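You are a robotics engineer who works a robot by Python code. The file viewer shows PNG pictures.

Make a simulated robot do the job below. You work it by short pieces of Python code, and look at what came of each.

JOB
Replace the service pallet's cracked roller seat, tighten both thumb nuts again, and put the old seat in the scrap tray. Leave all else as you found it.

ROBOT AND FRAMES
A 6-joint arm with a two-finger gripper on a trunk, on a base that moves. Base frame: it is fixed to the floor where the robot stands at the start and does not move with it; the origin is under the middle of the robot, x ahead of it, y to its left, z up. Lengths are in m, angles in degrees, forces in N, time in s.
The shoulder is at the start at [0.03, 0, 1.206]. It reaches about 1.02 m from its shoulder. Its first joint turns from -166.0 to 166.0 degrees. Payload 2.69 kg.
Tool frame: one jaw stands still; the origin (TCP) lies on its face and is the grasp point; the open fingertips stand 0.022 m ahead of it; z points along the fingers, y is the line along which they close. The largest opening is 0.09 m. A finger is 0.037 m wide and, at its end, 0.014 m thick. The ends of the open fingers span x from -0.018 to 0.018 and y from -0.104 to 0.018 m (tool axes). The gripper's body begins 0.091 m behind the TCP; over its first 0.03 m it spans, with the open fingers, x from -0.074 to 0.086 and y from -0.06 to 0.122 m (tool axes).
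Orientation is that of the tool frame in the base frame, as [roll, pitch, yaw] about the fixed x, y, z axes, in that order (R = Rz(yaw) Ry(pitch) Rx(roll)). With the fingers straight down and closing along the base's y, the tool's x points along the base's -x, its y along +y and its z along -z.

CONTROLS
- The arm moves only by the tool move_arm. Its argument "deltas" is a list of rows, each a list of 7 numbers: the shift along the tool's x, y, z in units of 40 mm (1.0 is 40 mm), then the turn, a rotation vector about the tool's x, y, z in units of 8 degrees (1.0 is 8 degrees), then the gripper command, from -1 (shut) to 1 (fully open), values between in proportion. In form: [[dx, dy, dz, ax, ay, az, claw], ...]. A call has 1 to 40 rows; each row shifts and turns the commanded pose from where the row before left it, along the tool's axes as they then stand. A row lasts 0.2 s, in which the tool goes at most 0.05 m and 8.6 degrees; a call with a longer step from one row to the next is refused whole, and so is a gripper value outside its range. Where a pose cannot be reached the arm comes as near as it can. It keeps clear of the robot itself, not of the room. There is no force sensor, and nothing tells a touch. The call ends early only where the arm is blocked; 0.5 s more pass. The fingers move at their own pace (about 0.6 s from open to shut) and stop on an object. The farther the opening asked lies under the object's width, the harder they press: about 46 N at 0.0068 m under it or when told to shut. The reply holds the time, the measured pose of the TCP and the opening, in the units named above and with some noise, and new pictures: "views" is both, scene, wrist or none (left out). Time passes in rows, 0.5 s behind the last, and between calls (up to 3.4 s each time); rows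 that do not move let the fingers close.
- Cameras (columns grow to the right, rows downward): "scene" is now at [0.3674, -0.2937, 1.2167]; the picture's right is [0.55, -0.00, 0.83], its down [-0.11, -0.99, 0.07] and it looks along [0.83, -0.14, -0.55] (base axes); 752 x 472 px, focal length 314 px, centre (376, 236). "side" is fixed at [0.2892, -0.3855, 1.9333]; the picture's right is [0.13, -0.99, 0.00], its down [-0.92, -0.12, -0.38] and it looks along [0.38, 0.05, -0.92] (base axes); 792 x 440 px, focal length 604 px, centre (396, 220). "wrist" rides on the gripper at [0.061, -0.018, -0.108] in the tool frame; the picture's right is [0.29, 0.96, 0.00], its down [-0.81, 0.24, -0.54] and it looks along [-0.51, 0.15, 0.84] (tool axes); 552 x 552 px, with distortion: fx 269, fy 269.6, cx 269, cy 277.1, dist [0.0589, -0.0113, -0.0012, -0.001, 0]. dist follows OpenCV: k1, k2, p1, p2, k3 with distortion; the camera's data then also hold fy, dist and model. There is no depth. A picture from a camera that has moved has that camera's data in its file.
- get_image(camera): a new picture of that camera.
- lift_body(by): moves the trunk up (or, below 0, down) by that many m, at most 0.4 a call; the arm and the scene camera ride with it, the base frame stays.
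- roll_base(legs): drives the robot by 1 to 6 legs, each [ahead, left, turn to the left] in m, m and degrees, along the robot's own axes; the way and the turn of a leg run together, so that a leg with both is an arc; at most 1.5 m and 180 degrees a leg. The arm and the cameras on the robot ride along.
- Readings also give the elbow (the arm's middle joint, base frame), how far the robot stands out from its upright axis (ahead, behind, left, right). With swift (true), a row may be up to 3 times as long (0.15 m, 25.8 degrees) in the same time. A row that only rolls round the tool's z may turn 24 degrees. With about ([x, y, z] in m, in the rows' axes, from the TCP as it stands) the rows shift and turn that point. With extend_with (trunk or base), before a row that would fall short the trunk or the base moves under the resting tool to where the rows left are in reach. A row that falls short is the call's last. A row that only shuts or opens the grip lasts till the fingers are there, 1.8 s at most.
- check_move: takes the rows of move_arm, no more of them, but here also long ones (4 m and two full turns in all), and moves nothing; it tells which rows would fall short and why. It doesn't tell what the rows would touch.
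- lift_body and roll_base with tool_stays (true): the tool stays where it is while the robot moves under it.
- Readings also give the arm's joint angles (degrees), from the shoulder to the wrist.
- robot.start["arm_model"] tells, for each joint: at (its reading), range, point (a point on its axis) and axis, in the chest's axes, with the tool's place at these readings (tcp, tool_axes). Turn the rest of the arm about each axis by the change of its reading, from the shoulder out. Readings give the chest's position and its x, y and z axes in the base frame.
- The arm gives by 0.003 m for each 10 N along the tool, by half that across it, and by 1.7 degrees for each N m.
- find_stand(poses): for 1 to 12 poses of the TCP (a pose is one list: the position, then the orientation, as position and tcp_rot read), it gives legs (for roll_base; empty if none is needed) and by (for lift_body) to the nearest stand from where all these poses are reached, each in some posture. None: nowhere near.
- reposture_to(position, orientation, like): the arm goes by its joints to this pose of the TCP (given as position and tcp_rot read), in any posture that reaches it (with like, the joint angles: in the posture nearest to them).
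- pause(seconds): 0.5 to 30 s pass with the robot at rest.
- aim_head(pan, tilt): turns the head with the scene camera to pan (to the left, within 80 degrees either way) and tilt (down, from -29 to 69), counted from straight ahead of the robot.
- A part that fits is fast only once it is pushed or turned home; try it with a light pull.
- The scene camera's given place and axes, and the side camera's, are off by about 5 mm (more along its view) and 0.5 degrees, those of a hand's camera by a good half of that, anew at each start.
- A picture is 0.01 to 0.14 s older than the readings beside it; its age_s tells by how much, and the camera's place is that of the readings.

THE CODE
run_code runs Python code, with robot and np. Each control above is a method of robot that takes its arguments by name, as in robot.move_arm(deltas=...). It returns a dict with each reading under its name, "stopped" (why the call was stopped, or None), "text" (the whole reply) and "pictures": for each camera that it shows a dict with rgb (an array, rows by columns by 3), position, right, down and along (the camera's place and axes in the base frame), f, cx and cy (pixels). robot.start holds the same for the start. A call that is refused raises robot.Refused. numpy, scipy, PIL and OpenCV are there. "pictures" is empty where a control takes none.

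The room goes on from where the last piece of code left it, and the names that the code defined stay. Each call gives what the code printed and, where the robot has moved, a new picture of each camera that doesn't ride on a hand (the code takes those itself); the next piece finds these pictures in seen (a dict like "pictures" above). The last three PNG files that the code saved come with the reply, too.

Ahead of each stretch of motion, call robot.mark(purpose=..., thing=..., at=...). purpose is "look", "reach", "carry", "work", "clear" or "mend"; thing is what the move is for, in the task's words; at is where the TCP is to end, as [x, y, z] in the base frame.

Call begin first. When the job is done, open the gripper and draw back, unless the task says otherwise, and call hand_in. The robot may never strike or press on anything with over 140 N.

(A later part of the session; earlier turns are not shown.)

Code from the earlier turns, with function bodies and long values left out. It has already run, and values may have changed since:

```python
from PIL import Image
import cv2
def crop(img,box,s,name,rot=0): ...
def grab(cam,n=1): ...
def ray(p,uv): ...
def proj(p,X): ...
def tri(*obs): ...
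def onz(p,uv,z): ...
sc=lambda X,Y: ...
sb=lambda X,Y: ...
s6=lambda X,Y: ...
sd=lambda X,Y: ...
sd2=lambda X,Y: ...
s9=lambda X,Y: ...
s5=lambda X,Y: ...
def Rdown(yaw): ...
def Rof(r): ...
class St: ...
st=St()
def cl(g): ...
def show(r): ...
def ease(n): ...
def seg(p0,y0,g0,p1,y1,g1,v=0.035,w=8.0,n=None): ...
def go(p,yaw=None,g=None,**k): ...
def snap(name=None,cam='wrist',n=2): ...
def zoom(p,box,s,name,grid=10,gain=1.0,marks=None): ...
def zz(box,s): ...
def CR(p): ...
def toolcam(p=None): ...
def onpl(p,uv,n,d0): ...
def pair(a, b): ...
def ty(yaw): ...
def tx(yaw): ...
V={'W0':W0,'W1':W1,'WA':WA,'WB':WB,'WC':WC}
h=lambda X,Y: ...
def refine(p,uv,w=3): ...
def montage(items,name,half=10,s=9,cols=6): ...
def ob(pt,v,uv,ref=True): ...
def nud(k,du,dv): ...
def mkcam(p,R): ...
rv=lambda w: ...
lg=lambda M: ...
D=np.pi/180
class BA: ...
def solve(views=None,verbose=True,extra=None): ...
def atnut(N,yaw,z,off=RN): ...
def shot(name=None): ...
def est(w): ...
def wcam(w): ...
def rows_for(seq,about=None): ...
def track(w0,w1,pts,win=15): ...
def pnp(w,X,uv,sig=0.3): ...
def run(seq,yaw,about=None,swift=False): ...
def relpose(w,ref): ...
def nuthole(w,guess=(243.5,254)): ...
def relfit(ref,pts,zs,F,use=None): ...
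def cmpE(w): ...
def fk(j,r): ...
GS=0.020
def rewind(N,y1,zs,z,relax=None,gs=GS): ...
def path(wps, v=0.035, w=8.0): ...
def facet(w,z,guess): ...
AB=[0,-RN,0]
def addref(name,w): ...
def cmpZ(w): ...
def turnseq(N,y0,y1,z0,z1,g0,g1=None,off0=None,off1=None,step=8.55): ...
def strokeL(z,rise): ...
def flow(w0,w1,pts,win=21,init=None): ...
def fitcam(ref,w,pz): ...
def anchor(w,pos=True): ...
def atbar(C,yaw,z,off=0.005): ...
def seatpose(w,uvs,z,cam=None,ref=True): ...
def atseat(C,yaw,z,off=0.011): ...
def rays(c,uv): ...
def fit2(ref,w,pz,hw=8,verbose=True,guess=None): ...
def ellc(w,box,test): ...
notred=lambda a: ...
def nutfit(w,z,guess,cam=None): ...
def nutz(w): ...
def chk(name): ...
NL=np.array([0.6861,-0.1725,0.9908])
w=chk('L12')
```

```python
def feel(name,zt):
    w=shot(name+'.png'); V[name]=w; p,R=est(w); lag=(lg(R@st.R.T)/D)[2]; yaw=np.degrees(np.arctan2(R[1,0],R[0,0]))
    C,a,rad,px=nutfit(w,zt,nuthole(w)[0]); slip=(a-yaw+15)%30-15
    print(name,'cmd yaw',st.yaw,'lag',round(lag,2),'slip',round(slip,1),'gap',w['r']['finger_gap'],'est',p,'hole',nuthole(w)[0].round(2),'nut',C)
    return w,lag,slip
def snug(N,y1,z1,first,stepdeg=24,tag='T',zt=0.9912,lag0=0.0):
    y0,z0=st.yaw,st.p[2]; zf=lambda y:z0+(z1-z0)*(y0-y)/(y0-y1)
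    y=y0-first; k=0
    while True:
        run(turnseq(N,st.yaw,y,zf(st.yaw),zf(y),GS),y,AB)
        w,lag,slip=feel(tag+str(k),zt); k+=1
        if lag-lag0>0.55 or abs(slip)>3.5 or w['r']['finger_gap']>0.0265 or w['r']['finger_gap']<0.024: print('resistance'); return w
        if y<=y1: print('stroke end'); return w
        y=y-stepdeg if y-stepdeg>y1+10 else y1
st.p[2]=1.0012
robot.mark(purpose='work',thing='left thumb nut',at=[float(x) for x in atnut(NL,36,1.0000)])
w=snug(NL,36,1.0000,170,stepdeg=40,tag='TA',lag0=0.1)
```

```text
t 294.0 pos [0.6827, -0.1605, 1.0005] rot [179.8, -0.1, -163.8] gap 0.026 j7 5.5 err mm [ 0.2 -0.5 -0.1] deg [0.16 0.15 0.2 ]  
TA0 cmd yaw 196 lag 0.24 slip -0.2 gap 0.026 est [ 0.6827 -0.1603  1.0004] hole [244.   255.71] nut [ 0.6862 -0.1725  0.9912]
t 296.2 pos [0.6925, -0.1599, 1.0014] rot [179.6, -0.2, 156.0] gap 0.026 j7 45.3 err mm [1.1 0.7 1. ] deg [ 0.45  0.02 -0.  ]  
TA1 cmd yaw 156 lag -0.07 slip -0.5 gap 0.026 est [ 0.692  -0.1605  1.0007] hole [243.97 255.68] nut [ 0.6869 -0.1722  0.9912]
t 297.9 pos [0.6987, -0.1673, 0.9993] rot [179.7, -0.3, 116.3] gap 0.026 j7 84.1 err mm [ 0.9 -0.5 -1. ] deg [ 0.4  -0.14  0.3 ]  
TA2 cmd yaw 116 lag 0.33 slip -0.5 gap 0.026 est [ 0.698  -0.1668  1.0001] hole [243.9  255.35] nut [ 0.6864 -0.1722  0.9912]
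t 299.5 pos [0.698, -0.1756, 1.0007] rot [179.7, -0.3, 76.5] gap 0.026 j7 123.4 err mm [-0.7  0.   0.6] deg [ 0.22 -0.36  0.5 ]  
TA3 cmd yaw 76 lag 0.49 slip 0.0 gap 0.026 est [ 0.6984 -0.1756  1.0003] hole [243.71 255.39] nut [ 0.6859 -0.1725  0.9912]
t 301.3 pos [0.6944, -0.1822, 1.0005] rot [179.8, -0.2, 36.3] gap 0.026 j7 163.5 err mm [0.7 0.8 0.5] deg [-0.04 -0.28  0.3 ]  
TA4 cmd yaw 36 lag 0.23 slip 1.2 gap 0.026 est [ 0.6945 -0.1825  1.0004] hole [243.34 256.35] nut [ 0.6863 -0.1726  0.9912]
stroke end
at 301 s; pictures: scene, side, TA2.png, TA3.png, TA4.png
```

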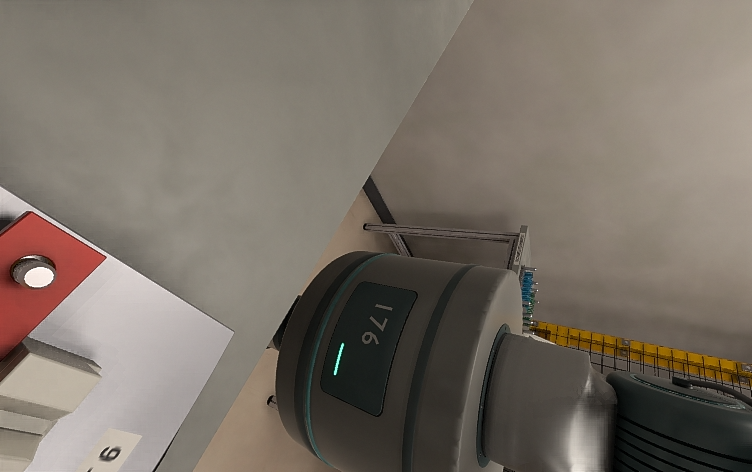

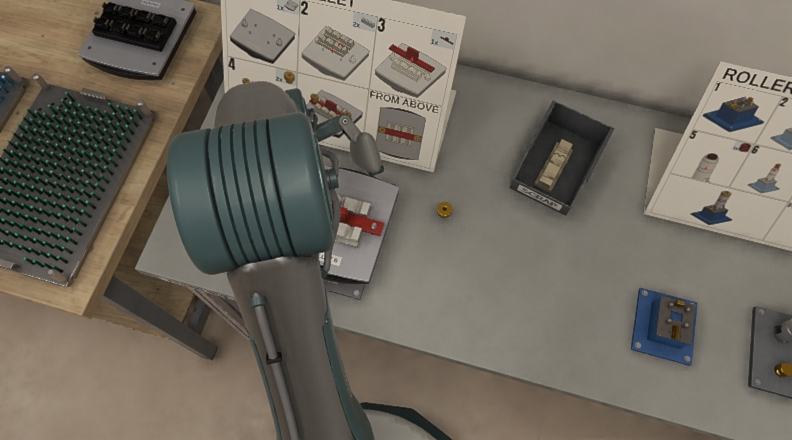

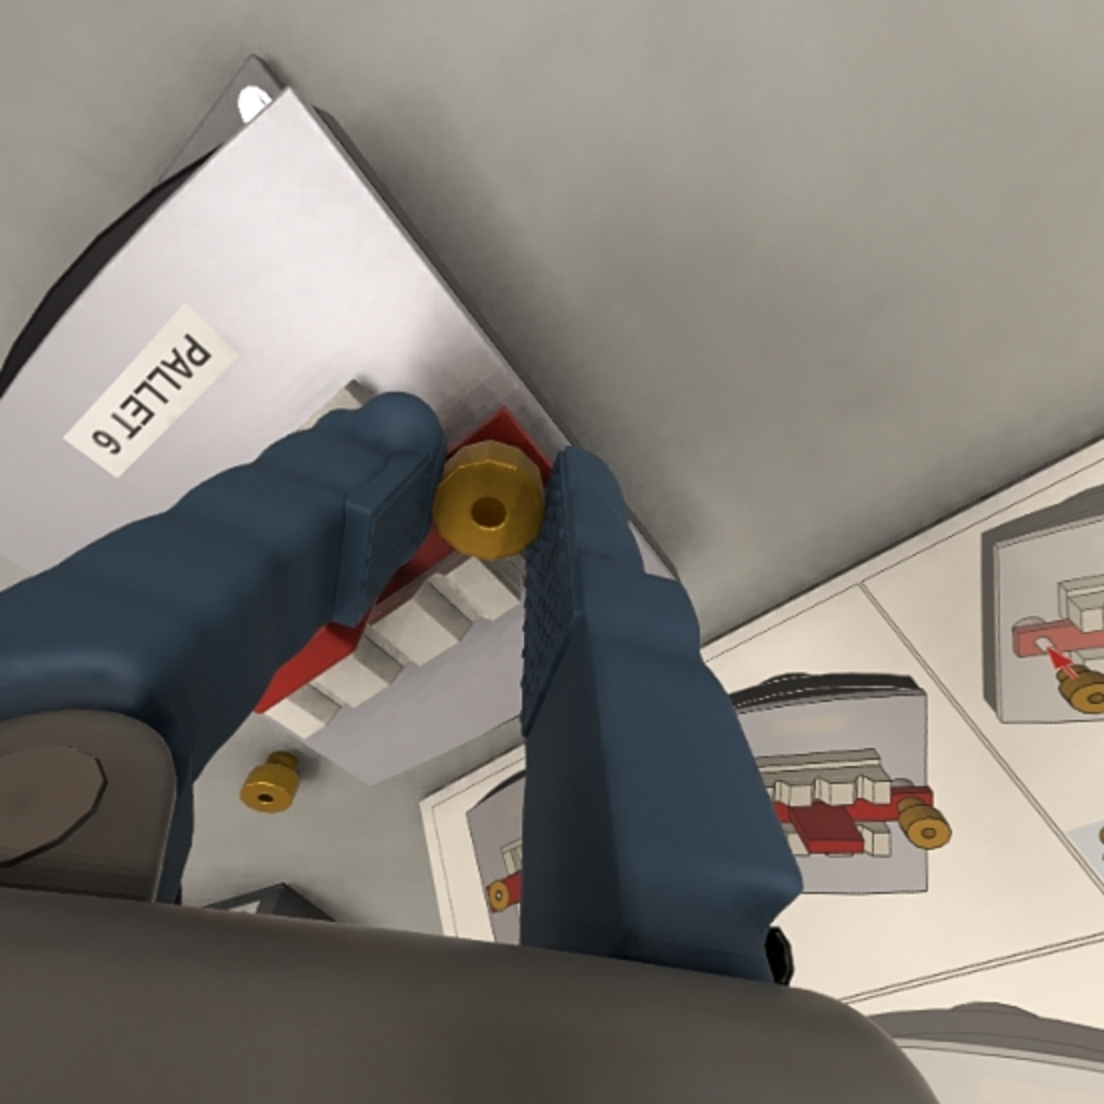

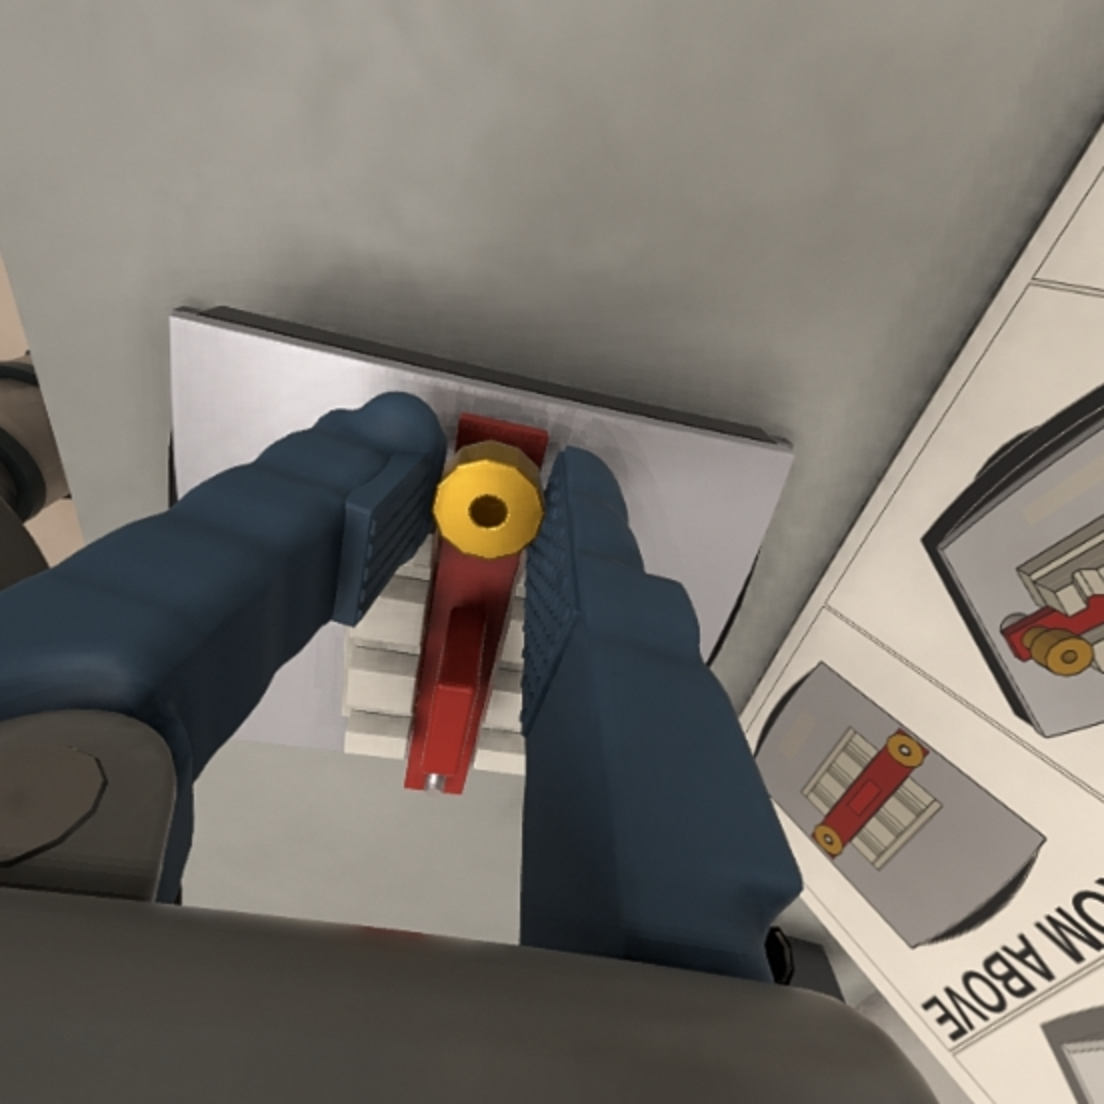

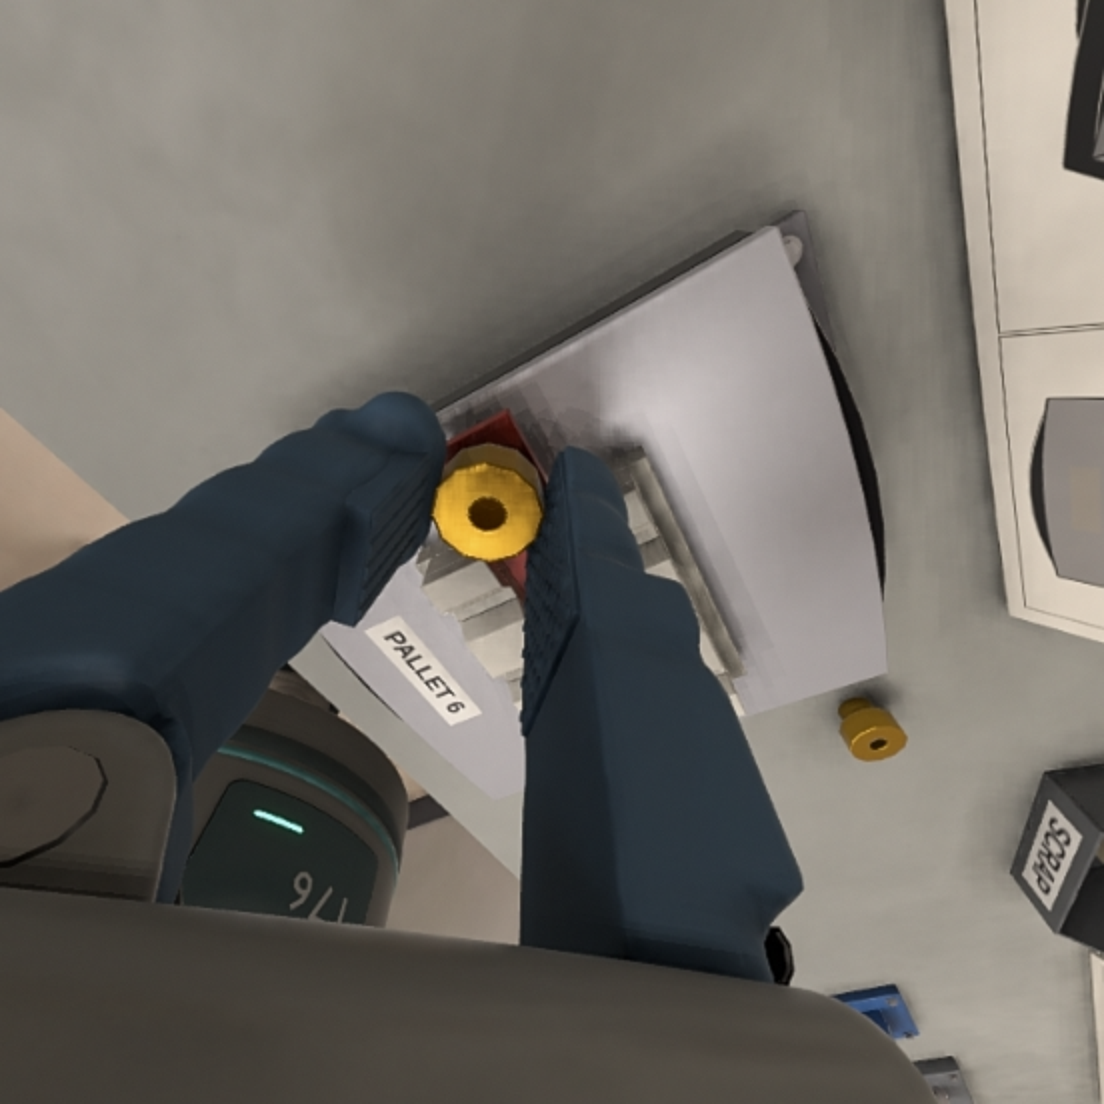

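```python
def nuttop(w,zt,s=0.00006,n=480):
    c=wcam(w); p,R=est(w); C=nutfit(w,zt,nuthole(w)[0])[0]; yaw=np.degrees(np.arctan2(R[1,0],R[0,0]))
    gu,gv=np.meshgrid((np.arange(n)-n/2)*s,(np.arange(n)-n/2)*s)
    X=C+gu.ravel()[:,None]*ty(yaw)-gv.ravel()[:,None]*tx(yaw); m=proj(c,X).astype(np.float32).reshape(n,n,2)
    a=w['rgb'].astype(np.float32); g=a[...,0]+a[...,1]
    t=cv2.remap(g,m[...,0],m[...,1],cv2.INTER_CUBIC); rr=np.hypot(gu,gv); mk=((rr>0.0056)&(rr<0.0118)).astype(np.float32)
    b=cv2.GaussianBlur(t*mk,(0,0),22)/(cv2.GaussianBlur(mk,(0,0),22)+1e-6)
    return (t/(b+1)-1)*mk,yaw
ims=[]
names=['L7','L9','L11','L12','TA0','TA1','TA2','TA3','TA4']; zs=[.9954,.994,.9926,.9926,.992,.9917,.9915,.9913,.9912]
for nme,z in zip(names,zs):
    t,yaw=nuttop(V[nme],z); ims.append(np.clip(128+t/t[t!=0].std()*45,0,255).astype(np.uint8))
    C,a,rad,px=nutfit(V[nme],z,nuthole(V[nme])[0]); print(nme,round(yaw,2),round((a-yaw+15)%30-15,1),rad,px,V[nme]['r']['joint angles'])
Image.fromarray(np.vstack([np.hstack(ims[i:i+3]) for i in (0,3,6)])).save('z.png')
```

```text
L7 36.05 -0.5 0.01313 [243.62 256.55] [-19.3, 32.6, 0.0, 112.3, -0.2, 34.7, 163.6]
L9 36.04 -0.3 0.01322 [244.01 254.2 ] [-19.3, 32.4, 0.0, 112.5, -0.1, 34.6, 163.5]
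L11 36.0 -0.2 0.01319 [243.43 256.49] [-19.2, 32.7, 0.0, 112.3, 0.0, 34.6, 163.4]
L12 6.34 -0.3 0.01323 [243.7  255.78] [-19.3, 32.2, 0.0, 113.6, -0.4, 34.0, -166.5]
TA0 -163.76 -0.1 0.01363 [244.  255.5] [-22.0, 32.7, 0.0, 112.7, 0.6, 34.5, 5.5]
TA1 155.93 -0.4 0.01372 [243.92 255.43] [-21.6, 33.4, 0.0, 111.3, 0.6, 35.0, 45.3]
TA2 116.33 -0.5 0.01365 [243.86 255.35] [-20.7, 33.6, 0.0, 110.8, 0.5, 35.1, 84.1]
TA3 76.49 0.0 0.01337 [243.79 255.5 ] [-19.8, 33.4, 0.0, 111.3, 0.1, 34.7, 123.4]
TA4 36.23 1.2 0.01324 [243.33 256.91] [-19.3, 32.8, 0.0, 112.4, -0.2, 34.3, 163.5]
at 301 s; pictures: z.png
```

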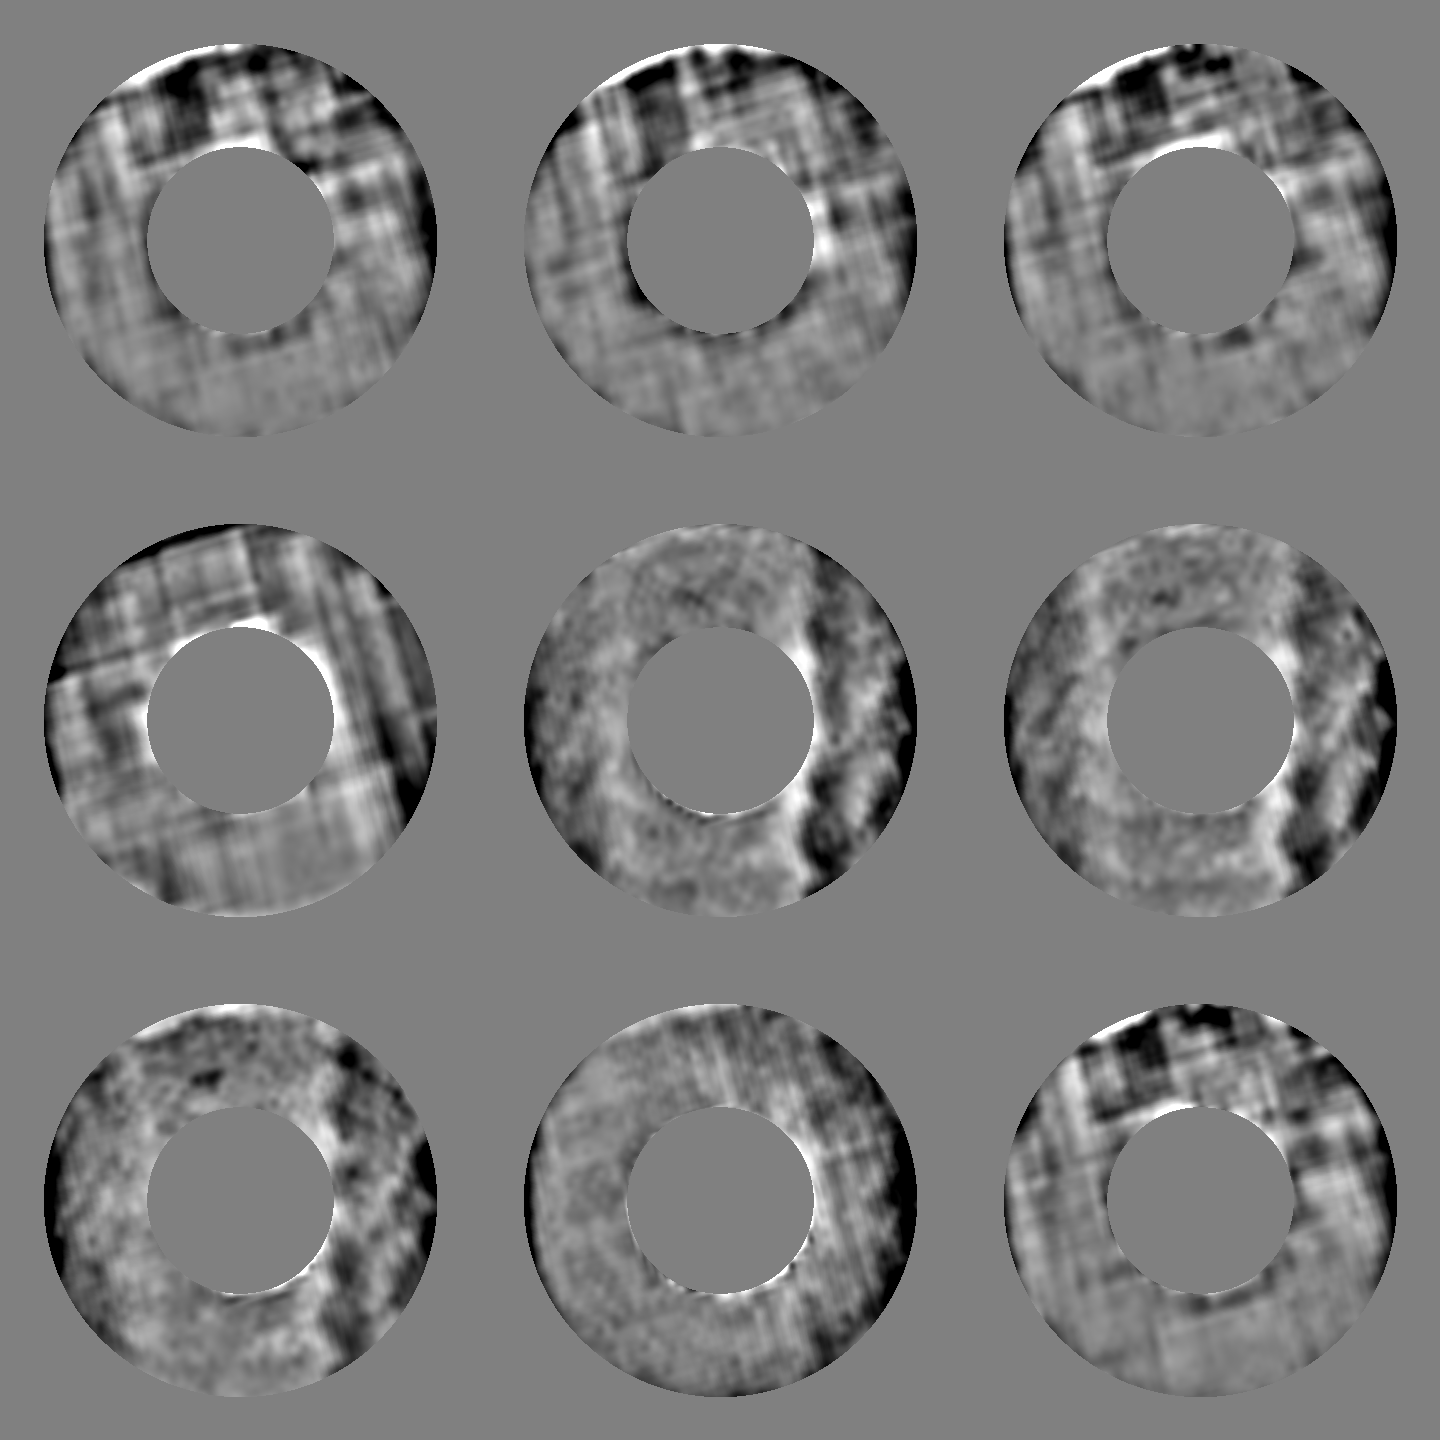

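```python
print(st.last["joints allow a turn about the tool's z of"], st.last['text'])
for n in ['L7','L9','L11','TA4']:
    w=V[n]; p,R=est(w); print(n,p,(lg(R@Rdown(36).T)/D).round(2))
a=np.hstack([np.array(Image.fromarray(V[n]['rgb']).crop((205,210,285,290)).resize((640,640),Image.BICUBIC)) for n in ('L11','TA4')]); Image.fromarray(a).save('z.png')
```

```text
[10.0, -330.0] time_s: 301.3
position: [0.6944, -0.1822, 1.0005]
tcp_rot: [179.8, -0.2, 36.3]
finger_gap: 0.026
joint angles: [-19.3, 32.8, 0.0, 112.4, -0.2, 34.3, 163.5]
elbow: [0.4547, -0.2677, 1.5262]
joints allow a turn about the tool's z of: [10.0, -330.0]
trunk travel left (down, up): [-0.275, 0.265]
robot x, y, heading: [0.19, -0.3544, -0.0]
stands out: [0.581, 0.27, 0.27, 0.27]
chest position: [0.1921, -0.3501, 1.2059]
chest axes: [[1.0, 0.0032, -0.0037], [-0.0032, 1.0, -0.0014], [0.0037, 0.0014, 1.0]]
head pan, tilt: [-56.5, 7.9]
L7 [ 0.6936 -0.1822  1.0028] [-0.07 -0.18  0.05]
L9 [ 0.6933 -0.1836  1.0045] [ 0.04 -0.26  0.04]
L11 [ 0.6936 -0.1825  1.0016] [-0.01 -0.15 -0.  ]
TA4 [ 0.6945 -0.1825  1.0004] [-0.05 -0.23  0.23]
at 301 s; pictures: z.png
```

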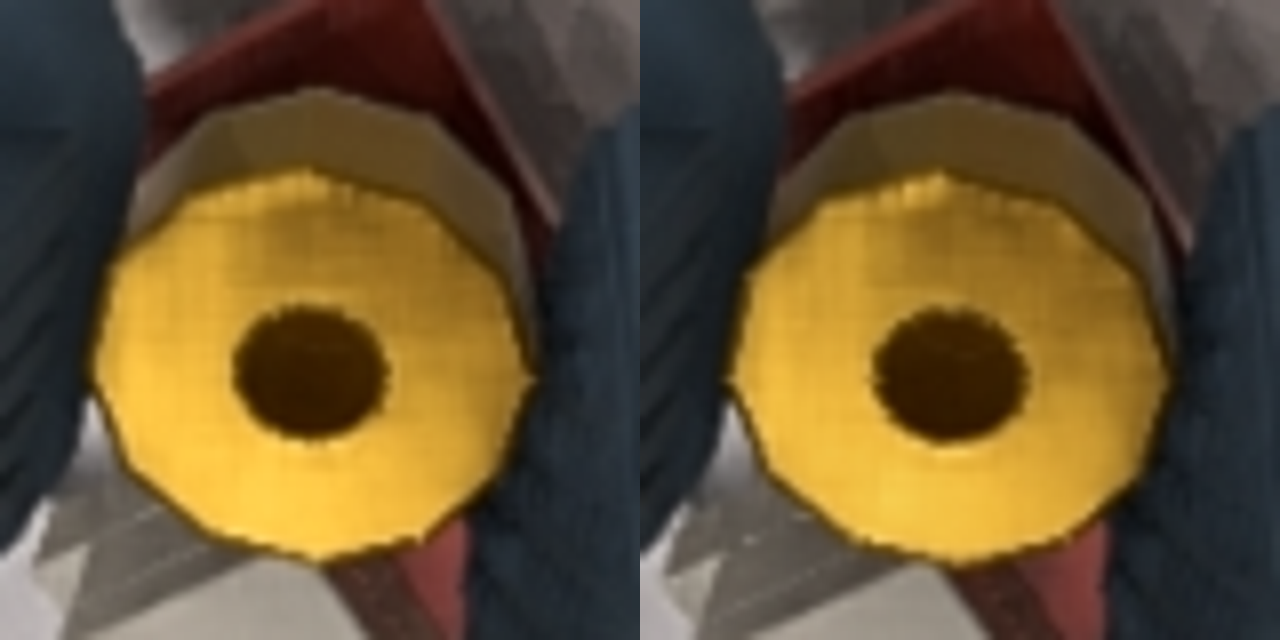

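```python
robot.mark(purpose='work',thing='left thumb nut',at=[float(x) for x in atnut(NL,31,1.0000)])
run(turnseq(NL,36,31,1.0,1.0,GS),31,AB)
w,lag,slip=feel('TA5',0.9912)
a=np.hstack([np.array(Image.fromarray(V[n]['rgb']).crop((205,210,285,290)).resize((640,640),Image.BICUBIC)) for n in ('TA4','TA5')]); Image.fromarray(a).save('z.png')
```

```text
t 301.9 pos [0.694, -0.1831, 1.0004] rot [179.7, -0.2, 31.5] gap 0.026 j7 168.6 err mm [1.2 0.5 0.4] deg [-0.15 -0.33  0.5 ]  
TA5 cmd yaw 31 lag 0.47 slip 1.0 gap 0.026 est [ 0.6938 -0.1828  1.0001] hole [243.3  256.41] nut [ 0.6866 -0.1722  0.9912]
at 302 s; pictures: scene, side, TA5.png, z.png
```

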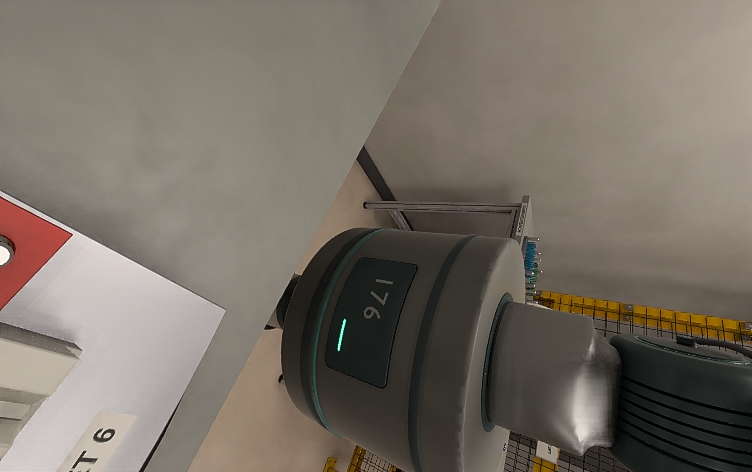

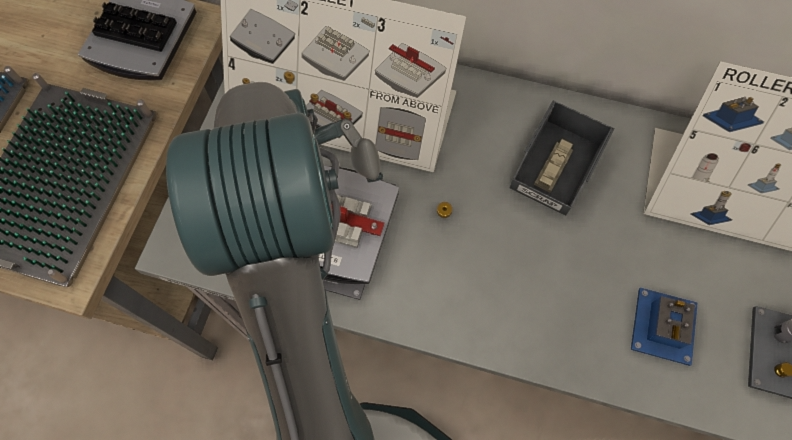

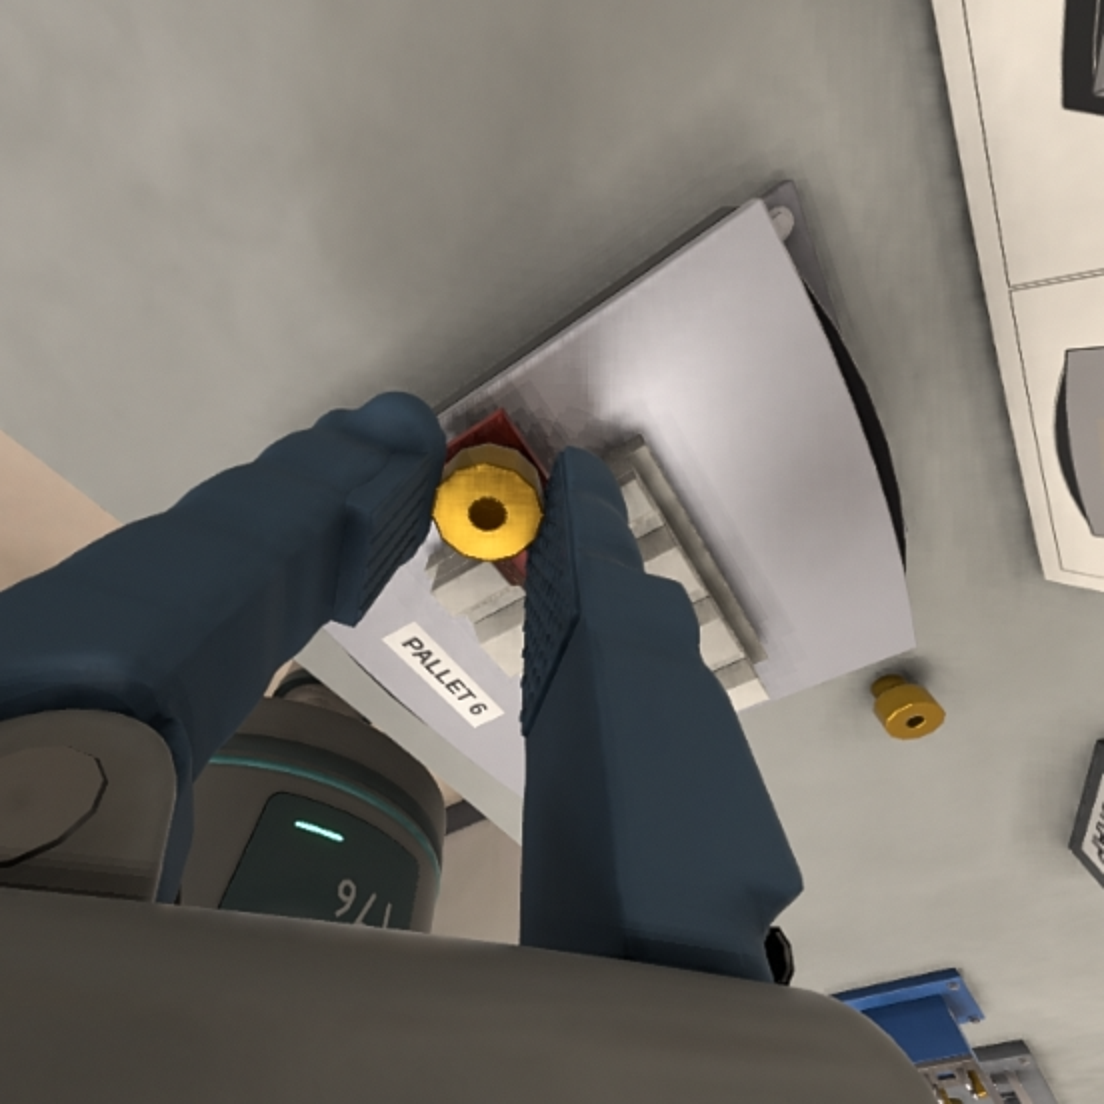

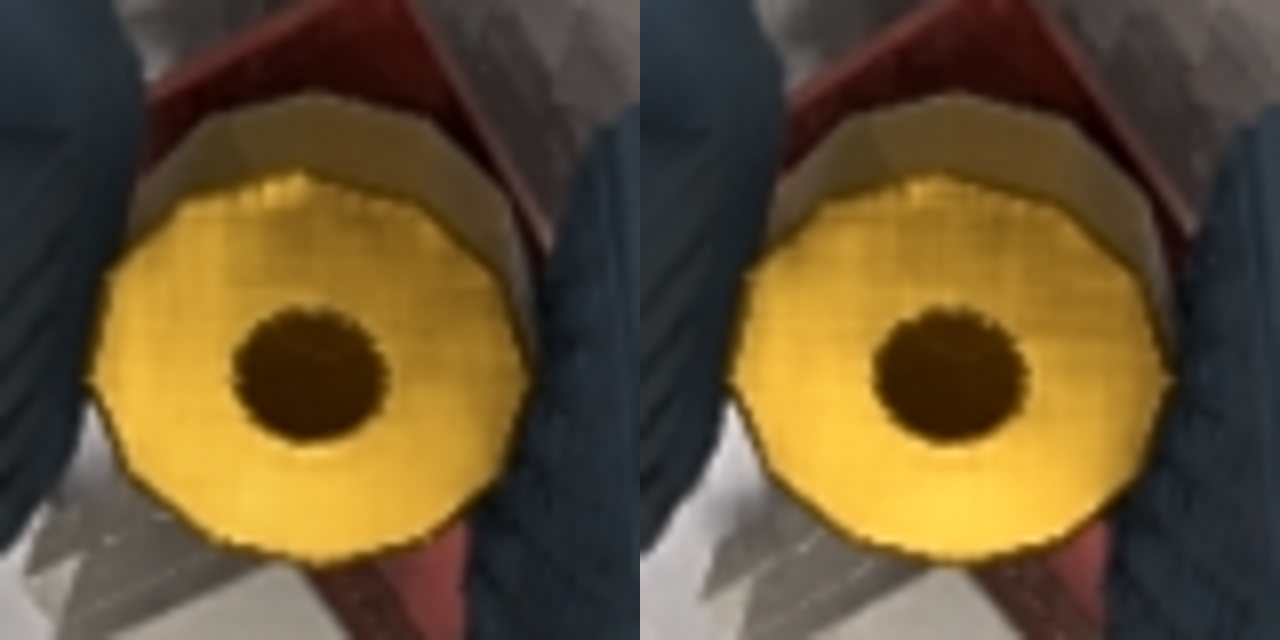

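```python
st.p[2]=1.0002
robot.mark(purpose='work',thing='left thumb nut',at=[float(x) for x in atnut(NL,212,1.0000)])
r=rewind(NL,212,1.0008,0.9999)
w,lag,slip=feel('TB',0.9912); print(nutz(w))
```

```text
t 306.3 pos [0.6802, -0.1603, 1.002] rot [179.6, -0.2, -147.9] gap 0.026 j7 -10.4 err mm [1.  1.2 2.1] deg [0.23 0.38 0.1 ]  
TB cmd yaw 212 lag 0.12 slip -0.2 gap 0.026 est [ 0.6804 -0.1606  1.0028] hole [244.16 253.86] nut [ 0.6872 -0.1714  0.9912]
(array([ 0.0004, -0.0129,  0.0102]), array([ 0.6868, -0.1717,  0.9925]))
at 306 s; pictures: scene, side, TB.png
```

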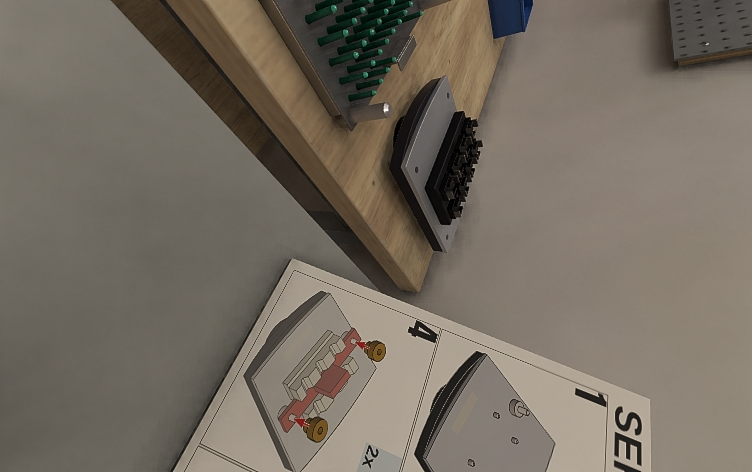

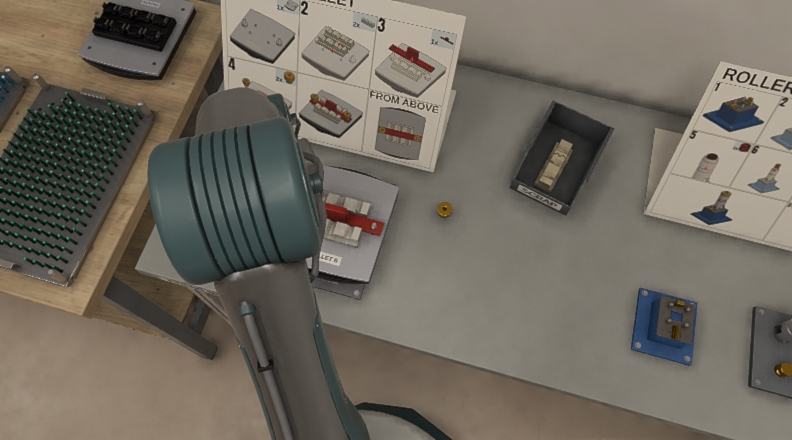

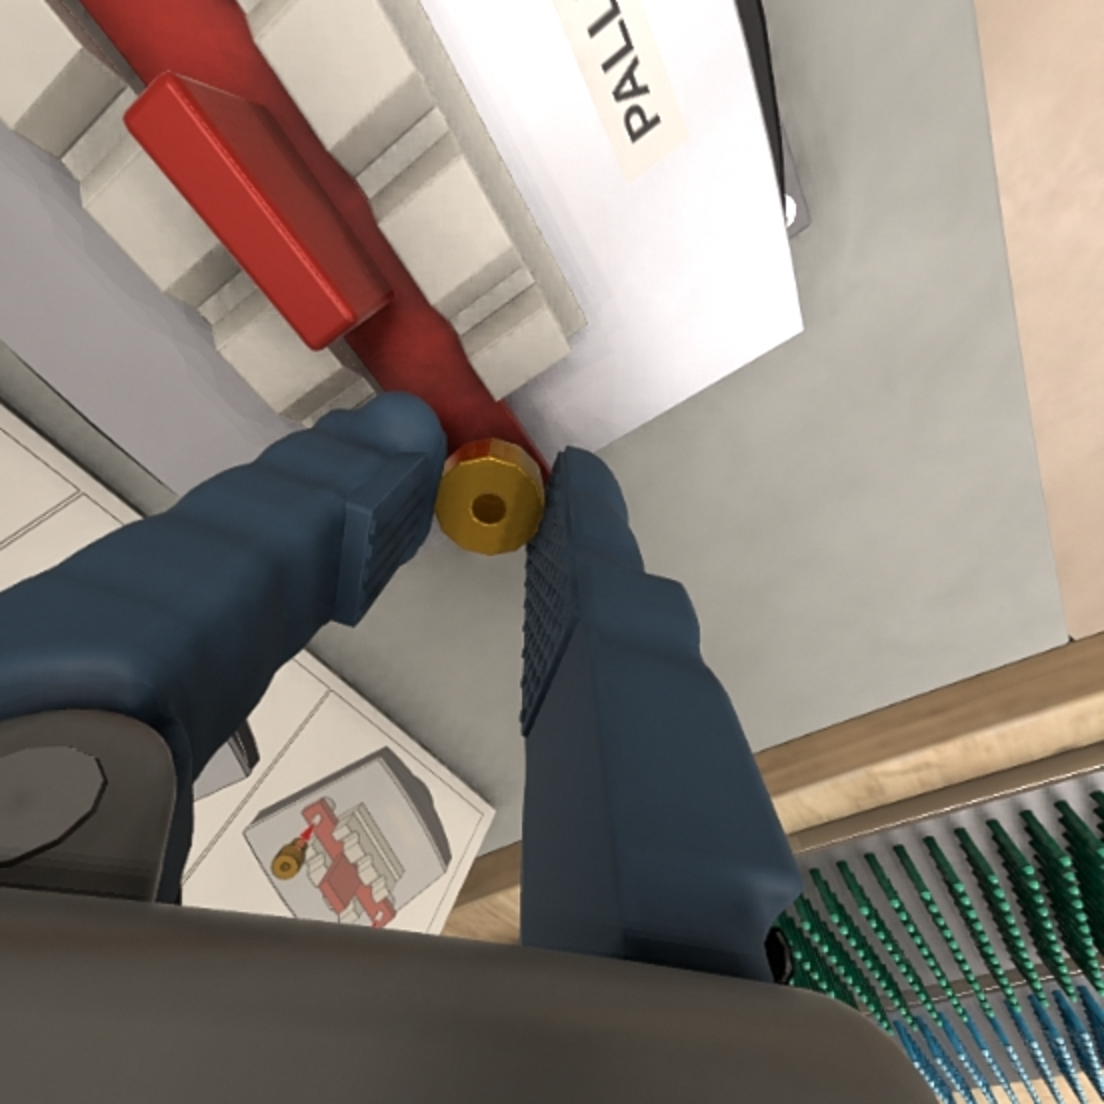

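```python
robot.mark(purpose='work',thing='left thumb nut',at=[float(x) for x in atnut(NL,92,1.0010)])
w=snug(NL,52,0.9985,20,stepdeg=20,tag='TB',lag0=0.25)
```

```text
t 307.5 pos [0.6837, -0.1594, 1.0032] rot [179.6, -0.2, -167.7] gap 0.026 j7 9.3 err mm [0.3 0.4 3.5] deg [0.35 0.28 0.3 ]  
TB0 cmd yaw 192 lag 0.32 slip -0.8 gap 0.026 est [ 0.6842 -0.1597  1.0027] hole [244.16 253.86] nut [ 0.6869 -0.1721  0.9912]
t 308.6 pos [0.6877, -0.1592, 1.0028] rot [179.7, -0.2, 172.6] gap 0.026 j7 28.8 err mm [-0.2  0.4  3.2] deg [0.32 0.16 0.6 ]  
TB1 cmd yaw 172 lag 0.6 slip -0.5 gap 0.026 est [ 0.6887 -0.1594  1.0023] hole [244.18 253.83] nut [ 0.6869 -0.172   0.9912]
t 309.7 pos [0.6931, -0.1613, 1.0016] rot [179.7, -0.2, 152.3] gap 0.026 j7 48.7 err mm [ 0.9 -0.3  2.2] deg [0.36 0.04 0.3 ]  
TB2 cmd yaw 152 lag 0.35 slip -0.7 gap 0.026 est [ 0.6927 -0.1611  1.0018] hole [244.19 253.79] nut [ 0.6864 -0.1722  0.9912]
t 311.0 pos [0.6954, -0.1646, 1.0018] rot [179.7, -0.1, 132.4] gap 0.026 j7 68.8 err mm [-0.4 -0.8  2.6] deg [ 0.28 -0.16  0.4 ]  
TB3 cmd yaw 132 lag 0.32 slip -1.3 gap 0.026 est [ 0.6965 -0.164   1.0019] hole [244.18 253.76] nut [ 0.6867 -0.1724  0.9912]
t 312.0 pos [0.6989, -0.1678, 1.0028] rot [179.7, -0.1, 112.5] gap 0.026 j7 88.2 err mm [ 0.7 -0.2  3.8] deg [ 0.21 -0.24  0.5 ]  
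TB4 cmd yaw 112 lag 0.54 slip -1.0 gap 0.026 est [ 0.6987 -0.1675  1.0025] hole [244.08 253.6 ] nut [ 0.6868 -0.1723  0.9912]
t 313.1 pos [0.7004, -0.1718, 1.0017] rot [179.7, 0.0, 92.4] gap 0.026 j7 108.0 err mm [1.3 0.2 2.9] deg [ 0.01 -0.3   0.4 ]  
TB5 cmd yaw 92 lag 0.46 slip -1.0 gap 0.026 est [ 0.6999 -0.1713  1.0019] hole [243.82 253.27] nut [ 0.6871 -0.1716  0.9912]
t 314.2 pos [0.6989, -0.1757, 1.0016] rot [179.9, -0.2, 72.7] gap 0.026 j7 127.1 err mm [0.4 0.8 2.9] deg [ 0.16 -0.16  0.7 ]  
TB6 cmd yaw 72 lag 0.72 slip -0.5 gap 0.026 est [ 0.6992 -0.1758  1.0022] hole [243.86 253.43] nut [ 0.6869 -0.1719  0.9912]
t 315.2 pos [0.6972, -0.1799, 1.0023] rot [179.7, -0.3, 52.9] gap 0.026 j7 146.9 err mm [0.9 0.6 3.8] deg [ 0.06 -0.42  0.9 ]  
TB7 cmd yaw 52 lag 0.87 slip -0.4 gap 0.026 est [ 0.697  -0.1801  1.002 ] hole [244.07 253.45] nut [ 0.6868 -0.1722  0.9912]
resistance
at 315 s; pictures: scene, side, TB5.png, TB6.png, TB7.png
```

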